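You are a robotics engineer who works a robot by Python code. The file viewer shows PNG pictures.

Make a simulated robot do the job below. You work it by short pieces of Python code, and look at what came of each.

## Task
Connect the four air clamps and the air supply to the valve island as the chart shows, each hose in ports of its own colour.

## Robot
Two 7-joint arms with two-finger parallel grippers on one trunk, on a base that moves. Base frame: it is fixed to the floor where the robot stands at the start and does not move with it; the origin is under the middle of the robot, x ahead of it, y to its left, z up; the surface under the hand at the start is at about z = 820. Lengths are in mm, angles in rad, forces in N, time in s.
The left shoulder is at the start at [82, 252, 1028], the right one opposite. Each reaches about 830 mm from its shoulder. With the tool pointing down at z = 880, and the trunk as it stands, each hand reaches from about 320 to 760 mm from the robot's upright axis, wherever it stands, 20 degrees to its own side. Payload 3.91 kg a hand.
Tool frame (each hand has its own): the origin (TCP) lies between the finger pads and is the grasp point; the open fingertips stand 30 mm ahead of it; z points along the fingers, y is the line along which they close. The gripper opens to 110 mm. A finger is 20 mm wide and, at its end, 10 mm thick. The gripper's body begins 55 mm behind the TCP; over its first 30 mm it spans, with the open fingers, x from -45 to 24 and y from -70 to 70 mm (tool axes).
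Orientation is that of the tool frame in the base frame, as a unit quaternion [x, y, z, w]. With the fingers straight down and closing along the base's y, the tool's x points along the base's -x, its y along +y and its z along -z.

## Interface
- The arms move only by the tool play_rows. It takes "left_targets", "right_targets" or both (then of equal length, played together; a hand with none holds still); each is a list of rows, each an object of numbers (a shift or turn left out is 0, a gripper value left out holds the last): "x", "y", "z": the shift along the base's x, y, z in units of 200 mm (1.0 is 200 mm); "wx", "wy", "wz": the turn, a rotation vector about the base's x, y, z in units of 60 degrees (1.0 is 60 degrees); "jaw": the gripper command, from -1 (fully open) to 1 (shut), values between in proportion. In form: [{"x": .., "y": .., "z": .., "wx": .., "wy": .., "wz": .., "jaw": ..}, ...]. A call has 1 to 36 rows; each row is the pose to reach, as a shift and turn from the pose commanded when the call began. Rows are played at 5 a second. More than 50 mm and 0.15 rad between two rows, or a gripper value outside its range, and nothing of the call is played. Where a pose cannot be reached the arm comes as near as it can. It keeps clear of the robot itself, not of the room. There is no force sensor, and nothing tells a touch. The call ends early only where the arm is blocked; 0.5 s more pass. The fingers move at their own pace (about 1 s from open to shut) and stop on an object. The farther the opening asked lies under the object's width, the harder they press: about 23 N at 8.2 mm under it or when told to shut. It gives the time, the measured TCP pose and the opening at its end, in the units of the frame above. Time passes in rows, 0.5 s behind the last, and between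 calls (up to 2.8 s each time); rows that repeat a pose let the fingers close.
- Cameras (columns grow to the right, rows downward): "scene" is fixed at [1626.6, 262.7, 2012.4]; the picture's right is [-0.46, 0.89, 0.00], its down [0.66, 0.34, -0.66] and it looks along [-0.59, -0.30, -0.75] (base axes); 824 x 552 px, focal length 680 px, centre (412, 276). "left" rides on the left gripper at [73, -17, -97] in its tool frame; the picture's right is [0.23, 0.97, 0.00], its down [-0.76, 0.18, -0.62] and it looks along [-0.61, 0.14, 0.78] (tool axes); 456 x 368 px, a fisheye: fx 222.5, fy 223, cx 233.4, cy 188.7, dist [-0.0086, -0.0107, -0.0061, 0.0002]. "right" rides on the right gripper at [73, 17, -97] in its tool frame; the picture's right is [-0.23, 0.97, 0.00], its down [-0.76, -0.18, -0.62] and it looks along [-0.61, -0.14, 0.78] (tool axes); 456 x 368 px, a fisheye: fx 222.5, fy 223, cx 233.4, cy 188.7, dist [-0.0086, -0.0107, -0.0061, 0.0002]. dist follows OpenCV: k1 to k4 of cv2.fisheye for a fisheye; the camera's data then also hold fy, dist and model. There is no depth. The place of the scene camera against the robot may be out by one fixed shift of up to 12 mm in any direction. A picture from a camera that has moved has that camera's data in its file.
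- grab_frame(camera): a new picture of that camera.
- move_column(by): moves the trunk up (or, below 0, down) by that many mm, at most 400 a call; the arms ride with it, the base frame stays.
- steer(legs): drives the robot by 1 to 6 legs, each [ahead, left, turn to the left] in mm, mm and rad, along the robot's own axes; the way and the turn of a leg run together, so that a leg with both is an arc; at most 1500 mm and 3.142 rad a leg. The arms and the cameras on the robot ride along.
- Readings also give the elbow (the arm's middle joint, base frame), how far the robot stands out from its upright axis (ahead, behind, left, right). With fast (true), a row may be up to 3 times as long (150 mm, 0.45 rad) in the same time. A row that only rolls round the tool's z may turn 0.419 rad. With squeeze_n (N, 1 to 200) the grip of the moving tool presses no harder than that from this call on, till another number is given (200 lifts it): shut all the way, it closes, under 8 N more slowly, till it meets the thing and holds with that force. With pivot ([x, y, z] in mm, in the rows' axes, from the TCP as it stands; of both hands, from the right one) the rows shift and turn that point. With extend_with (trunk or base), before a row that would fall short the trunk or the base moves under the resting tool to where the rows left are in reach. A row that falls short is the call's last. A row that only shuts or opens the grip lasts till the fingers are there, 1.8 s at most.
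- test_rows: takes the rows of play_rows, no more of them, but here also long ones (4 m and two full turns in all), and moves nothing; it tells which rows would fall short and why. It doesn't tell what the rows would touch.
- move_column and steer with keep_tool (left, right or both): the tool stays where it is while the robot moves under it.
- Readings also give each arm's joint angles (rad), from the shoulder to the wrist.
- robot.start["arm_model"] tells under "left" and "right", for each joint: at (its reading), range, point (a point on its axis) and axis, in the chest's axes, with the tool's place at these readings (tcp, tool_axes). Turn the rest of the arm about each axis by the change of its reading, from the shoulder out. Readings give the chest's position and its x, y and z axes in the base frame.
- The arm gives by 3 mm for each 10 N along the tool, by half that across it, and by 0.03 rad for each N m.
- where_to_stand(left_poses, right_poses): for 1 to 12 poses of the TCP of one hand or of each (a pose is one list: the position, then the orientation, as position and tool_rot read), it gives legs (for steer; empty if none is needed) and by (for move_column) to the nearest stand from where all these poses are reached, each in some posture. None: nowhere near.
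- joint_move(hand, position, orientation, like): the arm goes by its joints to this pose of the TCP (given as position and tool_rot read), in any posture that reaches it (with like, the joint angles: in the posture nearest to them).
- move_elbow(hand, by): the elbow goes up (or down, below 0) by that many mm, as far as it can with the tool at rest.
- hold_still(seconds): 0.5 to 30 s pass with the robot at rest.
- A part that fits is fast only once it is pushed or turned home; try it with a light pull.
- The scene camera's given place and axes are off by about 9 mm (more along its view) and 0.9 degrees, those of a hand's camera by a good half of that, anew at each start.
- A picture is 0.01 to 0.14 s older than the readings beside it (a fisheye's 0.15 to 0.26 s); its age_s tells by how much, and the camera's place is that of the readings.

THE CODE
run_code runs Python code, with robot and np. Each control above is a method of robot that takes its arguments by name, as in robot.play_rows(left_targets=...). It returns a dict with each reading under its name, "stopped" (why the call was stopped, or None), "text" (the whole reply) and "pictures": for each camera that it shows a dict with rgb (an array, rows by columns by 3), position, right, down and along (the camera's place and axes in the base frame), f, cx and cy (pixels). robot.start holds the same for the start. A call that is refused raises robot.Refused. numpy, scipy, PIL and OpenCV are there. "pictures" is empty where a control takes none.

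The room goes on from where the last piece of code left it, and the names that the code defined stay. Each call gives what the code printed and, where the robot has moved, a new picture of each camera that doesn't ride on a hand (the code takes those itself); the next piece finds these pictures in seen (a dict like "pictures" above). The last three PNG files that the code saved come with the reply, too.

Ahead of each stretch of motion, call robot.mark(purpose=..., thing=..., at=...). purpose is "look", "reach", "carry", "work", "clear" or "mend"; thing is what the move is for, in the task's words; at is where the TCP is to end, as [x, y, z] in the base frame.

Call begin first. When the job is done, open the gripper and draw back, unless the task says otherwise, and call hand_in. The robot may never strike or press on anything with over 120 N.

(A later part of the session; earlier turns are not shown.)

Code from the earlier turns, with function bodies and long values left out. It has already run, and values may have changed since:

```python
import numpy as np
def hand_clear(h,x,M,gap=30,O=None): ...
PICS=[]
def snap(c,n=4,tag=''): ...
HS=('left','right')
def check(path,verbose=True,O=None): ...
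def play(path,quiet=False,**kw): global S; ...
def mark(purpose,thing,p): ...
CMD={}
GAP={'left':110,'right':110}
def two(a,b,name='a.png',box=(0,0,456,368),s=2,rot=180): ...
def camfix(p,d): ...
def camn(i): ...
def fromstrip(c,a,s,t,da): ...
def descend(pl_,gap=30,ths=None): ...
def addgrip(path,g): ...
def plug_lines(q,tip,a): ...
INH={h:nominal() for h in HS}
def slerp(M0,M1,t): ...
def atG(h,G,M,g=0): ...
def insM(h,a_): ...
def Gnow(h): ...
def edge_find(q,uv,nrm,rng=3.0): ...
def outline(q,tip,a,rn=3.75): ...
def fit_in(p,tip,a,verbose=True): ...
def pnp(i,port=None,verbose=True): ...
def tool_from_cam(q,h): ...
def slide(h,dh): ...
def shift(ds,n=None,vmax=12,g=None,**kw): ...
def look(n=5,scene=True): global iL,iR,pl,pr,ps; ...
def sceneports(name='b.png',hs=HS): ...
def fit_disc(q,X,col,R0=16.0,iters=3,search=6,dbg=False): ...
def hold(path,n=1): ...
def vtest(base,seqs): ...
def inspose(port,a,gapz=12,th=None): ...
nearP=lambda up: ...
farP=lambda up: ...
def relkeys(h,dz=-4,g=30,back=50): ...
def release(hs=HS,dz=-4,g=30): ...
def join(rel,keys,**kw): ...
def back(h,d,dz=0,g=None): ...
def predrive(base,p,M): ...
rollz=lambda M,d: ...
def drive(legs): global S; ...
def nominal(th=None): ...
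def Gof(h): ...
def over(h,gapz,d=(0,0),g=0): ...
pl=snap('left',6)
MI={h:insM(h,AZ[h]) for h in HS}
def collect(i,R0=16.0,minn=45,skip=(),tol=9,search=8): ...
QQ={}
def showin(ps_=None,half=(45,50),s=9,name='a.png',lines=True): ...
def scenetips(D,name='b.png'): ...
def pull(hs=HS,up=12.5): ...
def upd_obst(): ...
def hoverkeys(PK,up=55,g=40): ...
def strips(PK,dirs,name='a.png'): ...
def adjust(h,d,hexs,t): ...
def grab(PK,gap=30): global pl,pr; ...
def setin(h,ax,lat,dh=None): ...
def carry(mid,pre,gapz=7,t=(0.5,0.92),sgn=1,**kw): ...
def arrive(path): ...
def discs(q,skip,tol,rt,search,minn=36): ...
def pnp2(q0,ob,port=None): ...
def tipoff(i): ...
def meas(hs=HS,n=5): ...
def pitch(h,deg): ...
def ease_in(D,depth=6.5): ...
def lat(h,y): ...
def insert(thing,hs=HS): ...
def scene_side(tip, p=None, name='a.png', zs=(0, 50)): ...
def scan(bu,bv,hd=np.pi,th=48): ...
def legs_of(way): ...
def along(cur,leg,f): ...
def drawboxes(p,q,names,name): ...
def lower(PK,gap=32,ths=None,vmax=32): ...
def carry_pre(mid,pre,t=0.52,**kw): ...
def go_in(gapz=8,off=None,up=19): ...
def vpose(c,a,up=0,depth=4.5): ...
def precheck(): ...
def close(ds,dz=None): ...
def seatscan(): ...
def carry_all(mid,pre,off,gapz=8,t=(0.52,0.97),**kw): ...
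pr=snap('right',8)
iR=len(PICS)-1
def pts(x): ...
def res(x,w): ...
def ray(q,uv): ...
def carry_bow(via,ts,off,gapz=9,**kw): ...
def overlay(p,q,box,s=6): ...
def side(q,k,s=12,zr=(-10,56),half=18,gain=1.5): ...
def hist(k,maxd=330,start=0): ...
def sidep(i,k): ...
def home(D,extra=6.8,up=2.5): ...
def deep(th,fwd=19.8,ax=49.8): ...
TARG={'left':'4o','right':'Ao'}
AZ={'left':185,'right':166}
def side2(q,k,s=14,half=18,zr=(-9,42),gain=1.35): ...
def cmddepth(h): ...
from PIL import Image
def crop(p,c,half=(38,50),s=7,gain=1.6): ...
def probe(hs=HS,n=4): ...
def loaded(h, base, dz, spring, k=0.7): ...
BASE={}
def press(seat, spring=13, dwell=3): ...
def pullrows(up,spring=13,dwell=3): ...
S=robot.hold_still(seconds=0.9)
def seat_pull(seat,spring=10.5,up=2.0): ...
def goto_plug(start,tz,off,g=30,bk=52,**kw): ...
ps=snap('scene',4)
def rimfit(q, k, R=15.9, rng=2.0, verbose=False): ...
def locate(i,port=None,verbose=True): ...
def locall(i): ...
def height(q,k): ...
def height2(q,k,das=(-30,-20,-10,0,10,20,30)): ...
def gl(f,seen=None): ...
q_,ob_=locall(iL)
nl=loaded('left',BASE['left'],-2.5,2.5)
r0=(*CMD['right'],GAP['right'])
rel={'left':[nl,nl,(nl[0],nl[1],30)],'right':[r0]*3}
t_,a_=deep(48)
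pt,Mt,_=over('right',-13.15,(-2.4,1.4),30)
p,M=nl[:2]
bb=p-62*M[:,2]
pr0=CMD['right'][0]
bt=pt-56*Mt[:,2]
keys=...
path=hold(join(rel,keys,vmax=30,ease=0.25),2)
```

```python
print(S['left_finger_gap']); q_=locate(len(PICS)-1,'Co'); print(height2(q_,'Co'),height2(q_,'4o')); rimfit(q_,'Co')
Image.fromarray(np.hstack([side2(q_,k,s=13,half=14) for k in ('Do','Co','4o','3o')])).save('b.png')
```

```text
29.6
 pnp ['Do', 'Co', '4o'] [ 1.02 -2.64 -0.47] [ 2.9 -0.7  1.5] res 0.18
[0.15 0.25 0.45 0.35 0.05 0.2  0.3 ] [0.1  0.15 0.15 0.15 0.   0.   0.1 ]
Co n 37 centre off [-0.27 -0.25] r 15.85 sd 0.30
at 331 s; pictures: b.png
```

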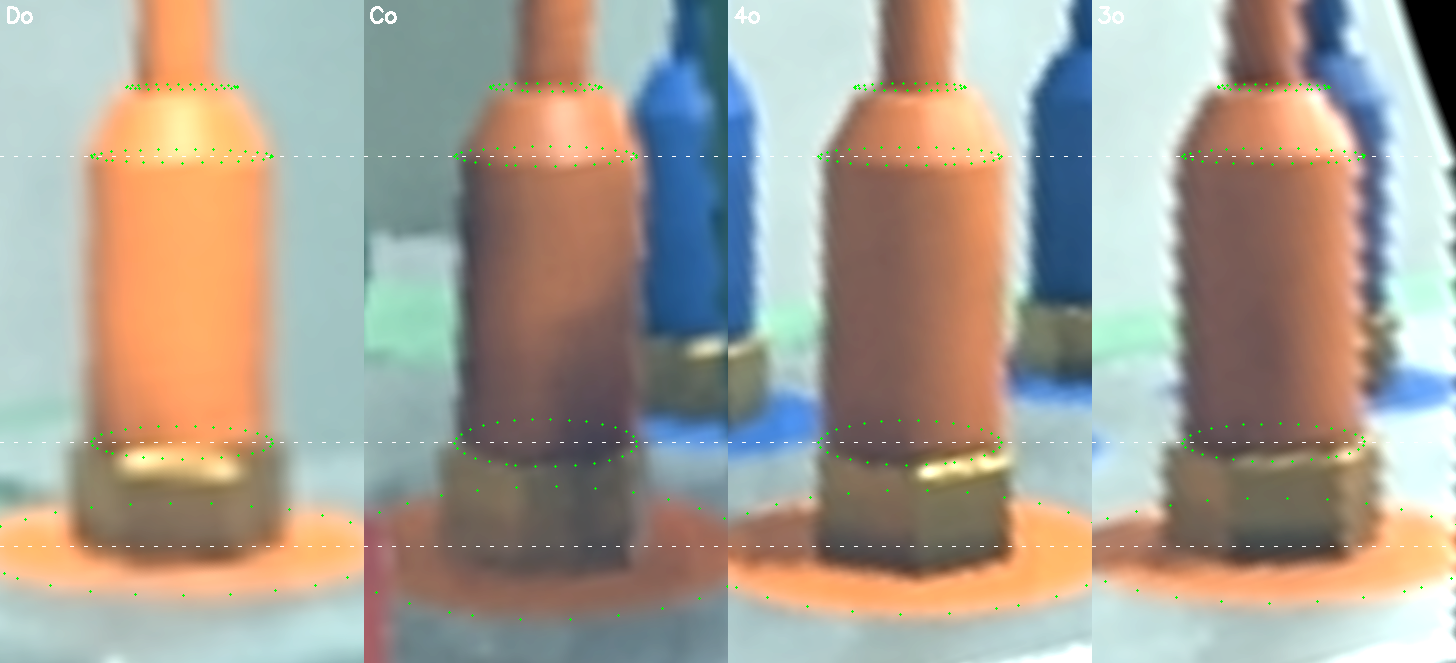

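```python
mark('work','orange hose plug at valve 3',pt)
play({h:path[h][3:] for h in HS}); D=probe(('right',)); showin((pr,)); two(pl,pr,'c.png')
q_=QQ['right']
for k in ('Co','4o','3o','2o','1o'): print(k,np.median(height2(q_,k)).round(2),height2(q_,k))
```

```text
["left joints allow a turn about the tool's z of: [5.061, -2.967]", "right joints allow a turn about the tool's z of: [2.443, -5.236]"]
left p [ 884.  -346.5  999.4] err [-0.2  0.8  1.4] [ 1.  0. -0.] gap 59.7 q [ 1.78  1.01 -1.72  2.34  0.51 -1.45  1.64] sw 93 clr 205 redD
right p [785.9 -80.7 910.3] err [-1.1 -2.5 -0.6] [ 4. -2.  0.] gap 30.0 q [ 1.71  0.24 -1.83  1.62  0.49 -1.28  1.7 ] sw 95 clr 104 sol
t 333.6 chest [1335.4  -95.9 1210.1]
right 3o t 333.6 cmd z 910.9 read [-1.1 -2.5 -0.6] cam [-0.8 -1.9 -0.2] pnp [ 1.7 -0.8 -0.9] tip [ -0.53   0.8  -14.08] tilt [0.002 0.004] [0.003 0.004] gap 30.0
Co 0.15 [0.3  0.15 0.1  0.25 0.15 0.1  0.05]
4o -0.1 [-0.1   0.05 -0.1  -0.2   0.05 -0.2  -0.35]
3o 0.45 [0.2  0.55 0.45 0.25 0.45 0.55 0.3 ]
2o -0.25 [-0.35 -0.3  -0.1   0.05 -0.05 -0.3  -0.25]
1o 0.05 [ 0.25  0.35  0.   -0.15 -0.3   0.1   0.05]
at 334 s; pictures: scene, a.png, c.png
```

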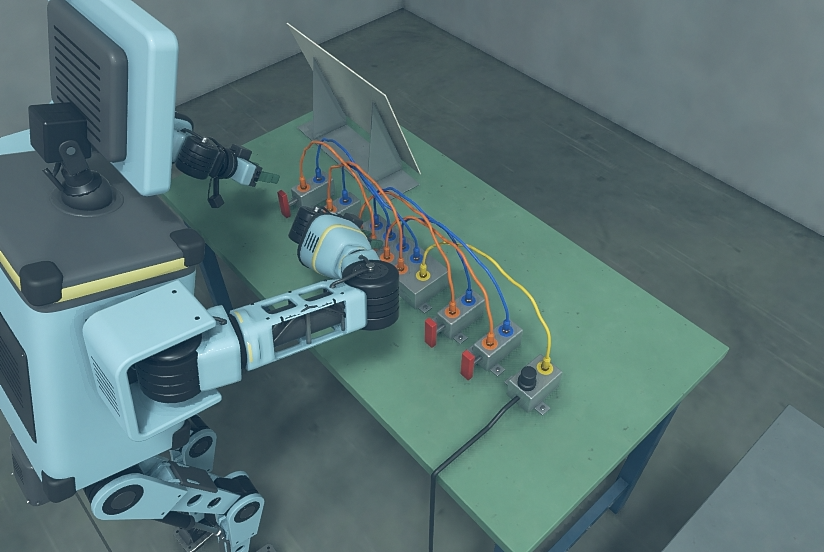

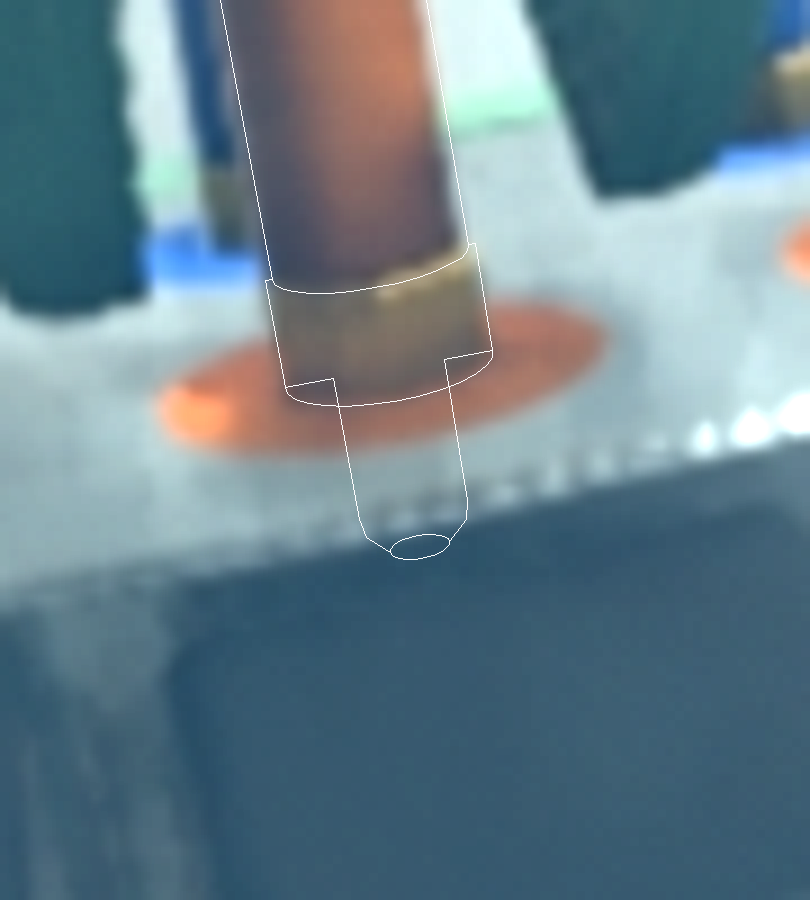

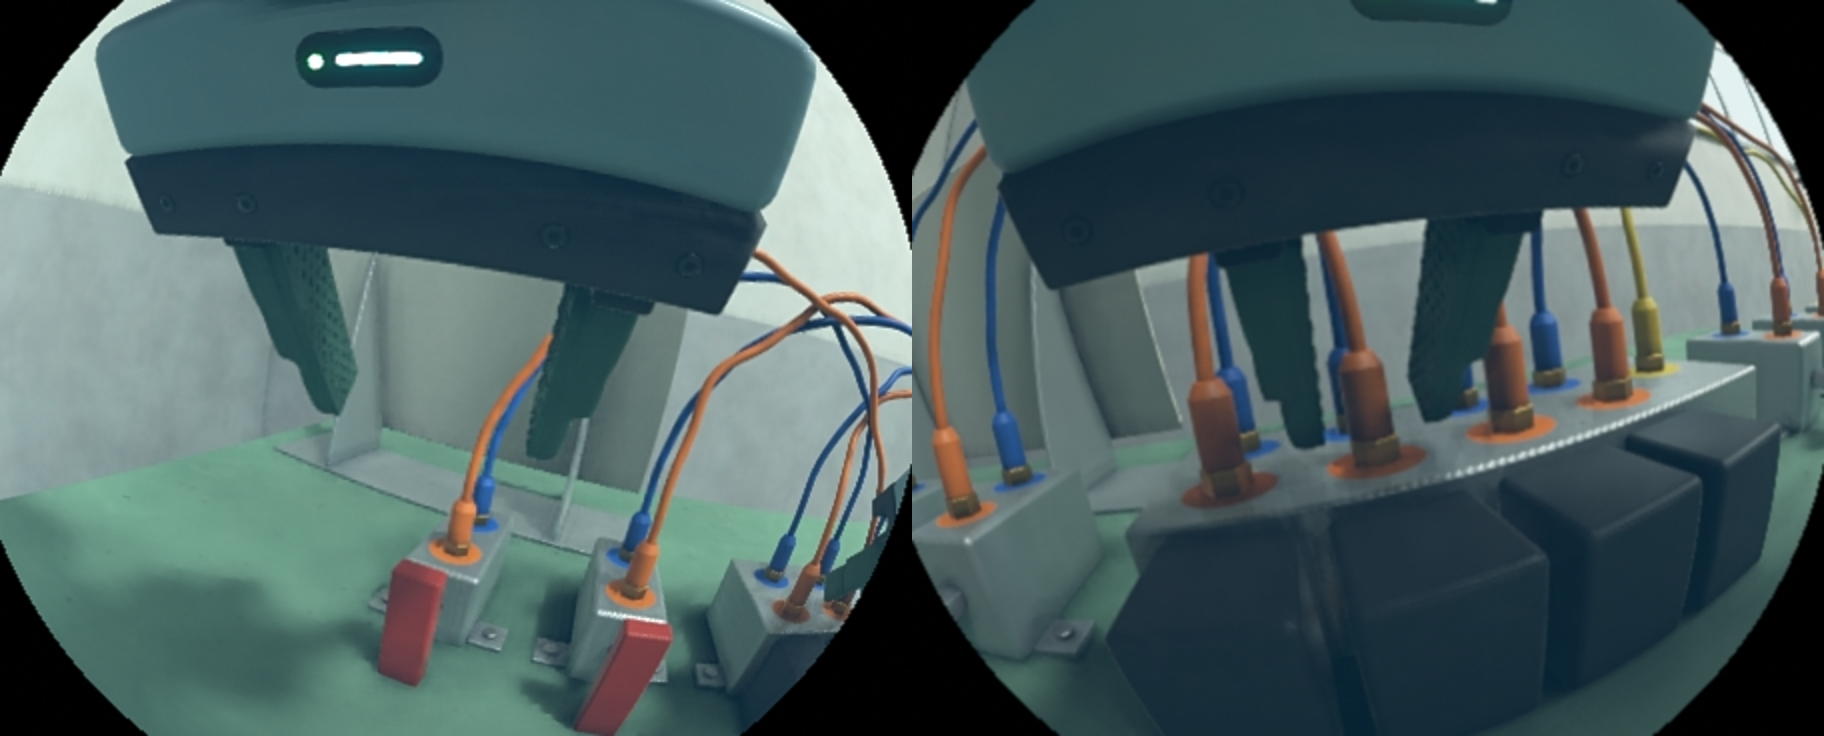

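```python
h='right'; BASE[h]=b0=(CMD[h][0]+[0,-0.7,0.2],CMD[h][1])
path={h:[(b0[0],b0[1],30),(b0[0],b0[1],0)]+[loaded(h,b0,-s,s) for s in (0,4,9,12.5,12.5,12.5,12.5)]}
mark('work','orange hose plug at valve 3',b0[0])
play(path,quiet=True); D=probe(('right',)); q_=QQ['right']
for k in ('4o','3o','2o','1o'): print(k,np.median(height2(q_,k)).round(2),height2(q_,k))
Image.fromarray(np.hstack([side2(q_,k,s=13,half=14) for k in ('4o','3o','2o','1o')])).save('b.png')
```

```text
["right joints allow a turn about the tool's z of: [2.443, -5.236]"]
right 3o t 335.7 cmd z 898.6 read [ 2.2 -1.6 11.8] cam [ 2.2 -1.7 12.3] pnp [ 4.8 -1.4 11.2] tip [ -0.33  -0.24 -14.3 ] tilt [0.001 0.008] [0.003 0.008] gap 12.8
4o -0.15 [-0.15  0.1  -0.05 -0.2  -0.15 -0.1  -0.3 ]
3o 0.2 [0.2 0.2 0.1 0.3 0.4 0.2 0.4]
2o 0.1 [ 0.35  0.4   0.1  -0.2  -0.15  0.15  0.  ]
1o 0.05 [ 0.3   0.15  0.05 -0.25 -0.1   0.2   0.  ]
at 336 s; pictures: scene, b.png
```

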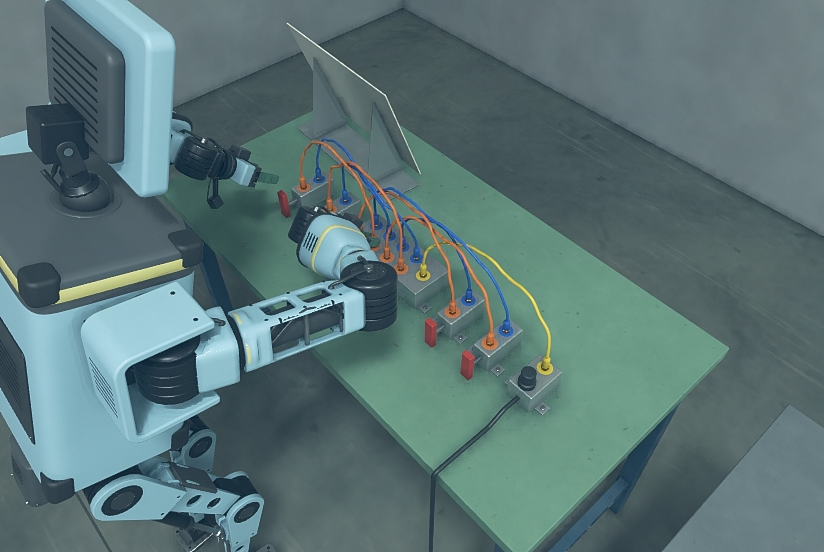

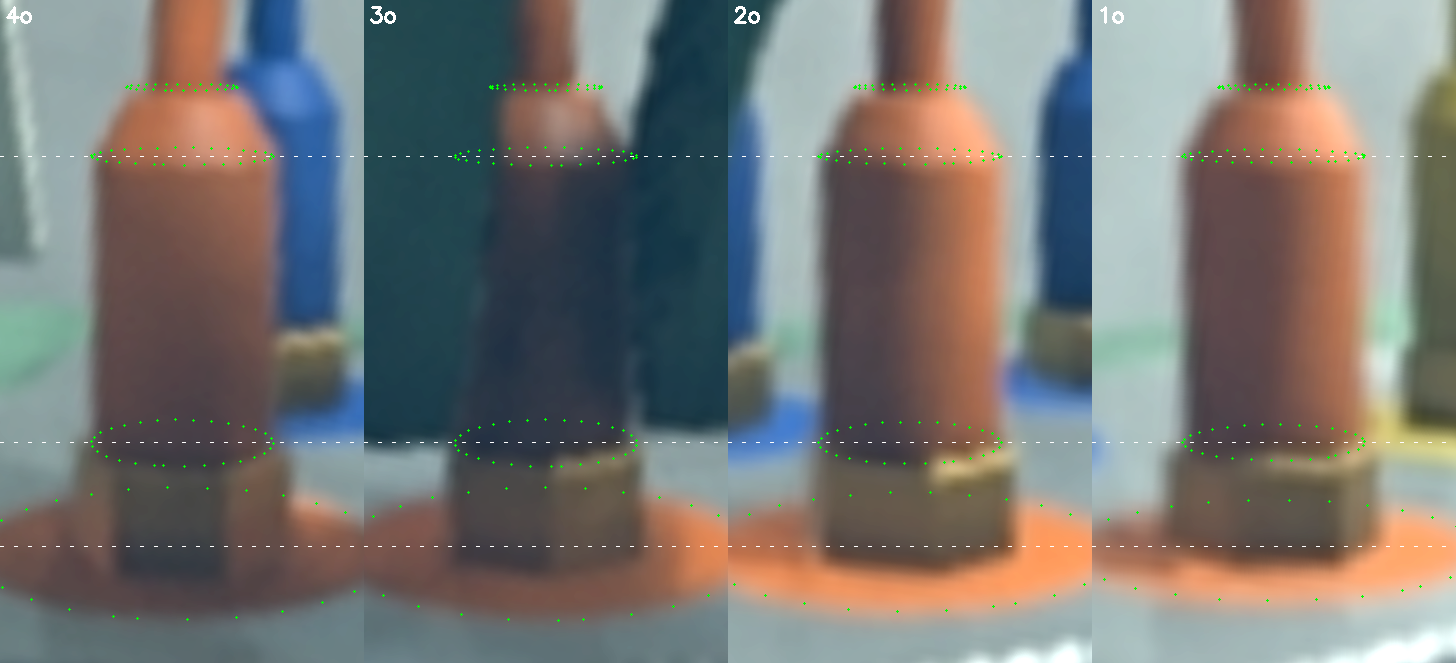

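```python
nr=loaded('right',b0,-2.2,2.2); p,M=nr[:2]; bb=p-62*M[:,2]
rel={'right':[loaded('right',b0,-7,7),nr,nr,(nr[0],nr[1],30)]}
keys={'right':[(p-34*M[:,2],M,30),(bb+[4,14,4],M,32),(bb+[30,72,28],M,50),(bb+[46,102,42],M,58),(bb+[52,112,48],M,60)]}
path=hold(join(rel,keys,vmax=30,ease=0.25),1); rp=check(path)
mark('clear','orange hose plug at valve 3',path['right'][-1][0])
play(path); look(8); two(pl,pr,'c.png')
Image.fromarray(ps['rgb'][100:440,250:600]).resize((1400,1360),Image.LANCZOS).save('a.png')
```

```text
right rows 14 arm (98, 'sol', 10, 0) hand (4, 'plug3o', 83, 2) margin 0.26 err 0.000 [ 1.83  0.66 -1.76  2.26  0.54 -1.51  1.71] sw 94
arm-arm 126
every row is in reach
["right joints allow a turn about the tool's z of: [2.793, -5.411]"]
left p [ 884.3 -345.9  997.2] err [ 0.1  1.4 -0.8] [ 1.  0. -0.] gap 59.7 q [ 1.78  1.01 -1.72  2.34  0.51 -1.45  1.64] sw 93 clr 203 redD
right p [885.5  31.8 999.4] err [ 1.2 -1.3  0.8] [-0. -0. -4.] gap 60.0 q [ 1.87  0.65 -1.81  2.27  0.55 -1.5   1.75] sw 96 clr 228 sol
t 339.4 chest [1335.3  -94.9 1208.4]
at 339 s; pictures: scene, c.png, a.png
```

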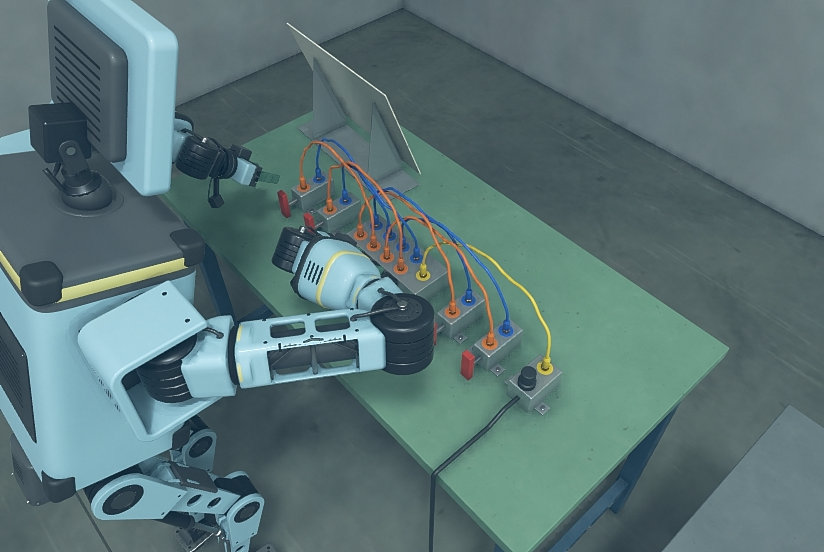

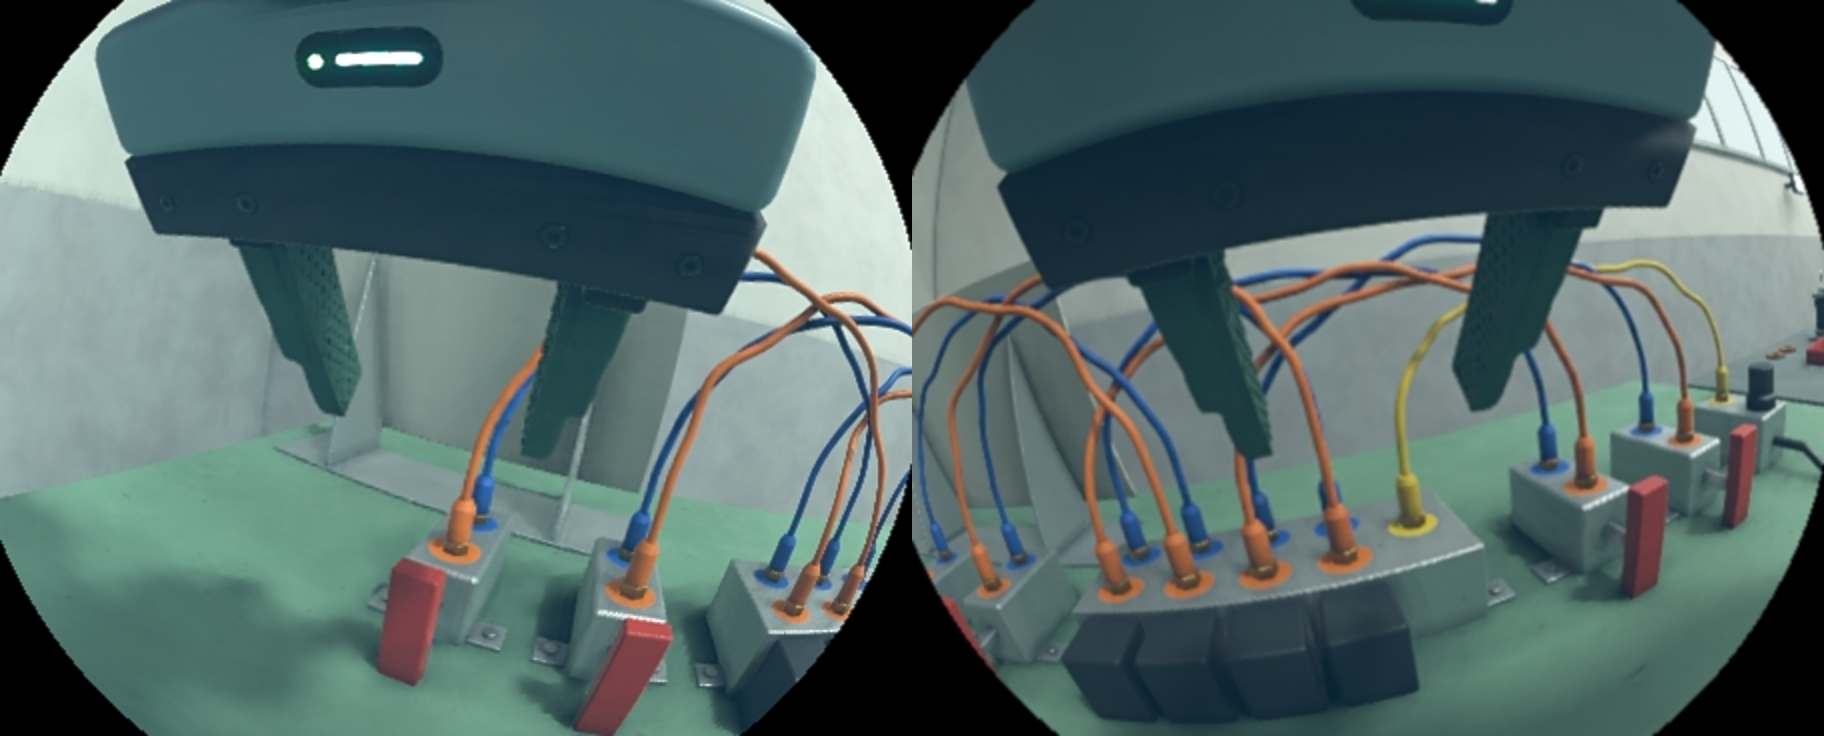

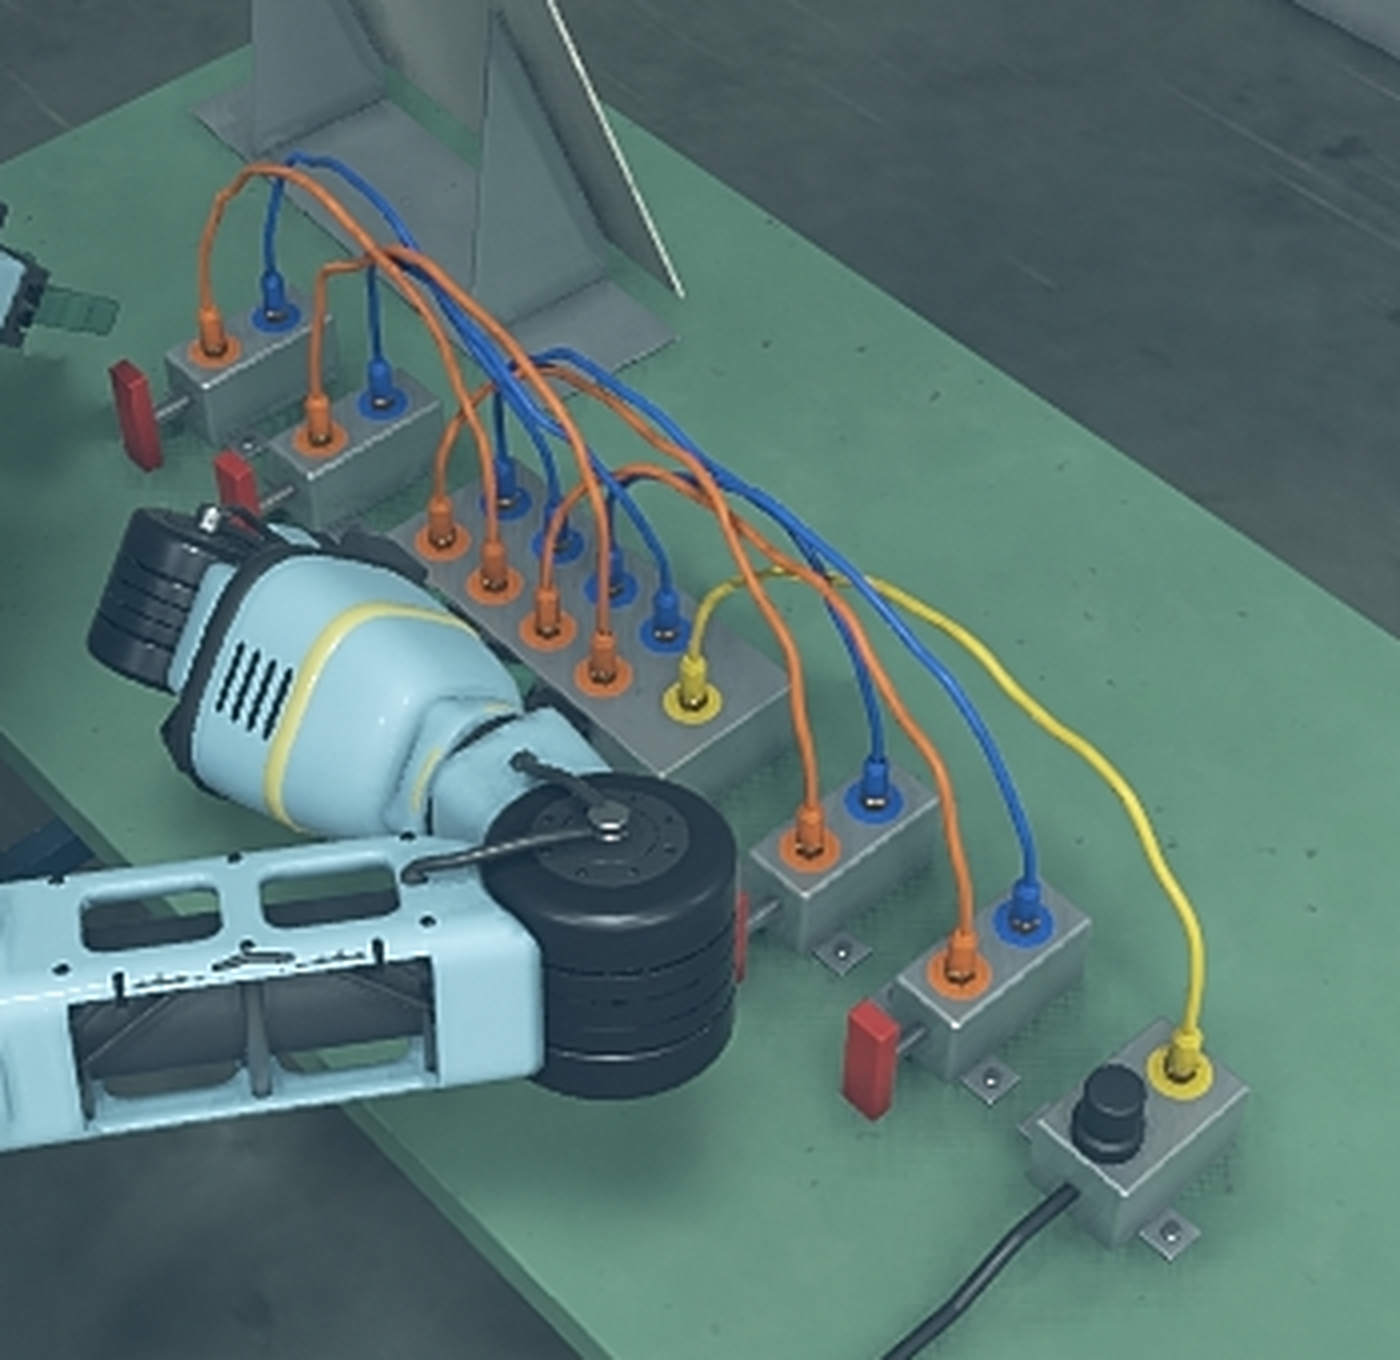

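```python
ql,obl=locall(iL); qr,obr=locall(iR); print(list(obl),list(obr))
r1=[side2(ql,k,s=7,half=12) for k in ('Do','Db','Co','Cb','4o','4b')]+[side2(qr,k,s=7,half=12) for k in ('3o','3b','2o')]
r2=[side2(qr,k,s=7,half=12) for k in ('2b','1o','1b','Iy','Bo','Bb','Ao','Ab','Sy')]
Image.fromarray(np.vstack([np.hstack(r1),np.hstack(r2)])).save('b.png')
for k in ('Do','Db','Co','Cb','4o','4b'): print(k,np.median(height2(ql,k)).round(2),end='; ')
for k in ('4o','3o','3b','2o','1o','Iy','Bo','Bb','Ao','Ab','Sy'): print(k,np.median(height2(qr,k)).round(2),end='; ')
```

```text
['4b', 'Do', 'Co', '4o'] ['4b', 'Bb', 'Co', '4o', '3o', '2o', '1o', 'Bo', 'Ao', 'Iy']
Do -0.5; Db 0.4; Co 0.75; Cb 0.0; 4o 0.2; 4b 0.45; 4o 0.15; 3o 0.6; 3b 0.15; 2o 0.45; 1o 0.45; Iy 0.5; Bo 0.6; Bb 0.35; Ao 0.0; Ab 0.5; Sy 0.4;
at 339 s; pictures: b.png
```

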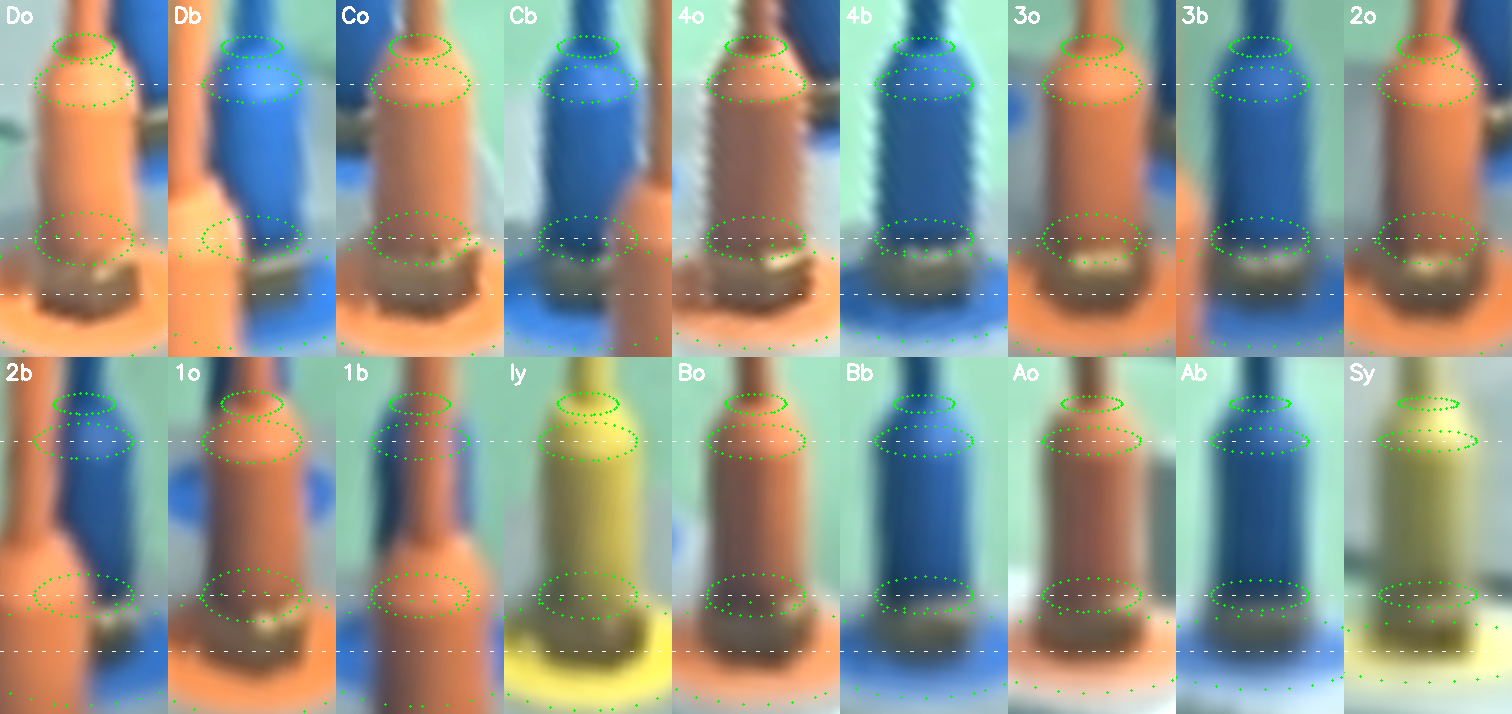

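Request:
hand_in()

```text
Handed in.
```

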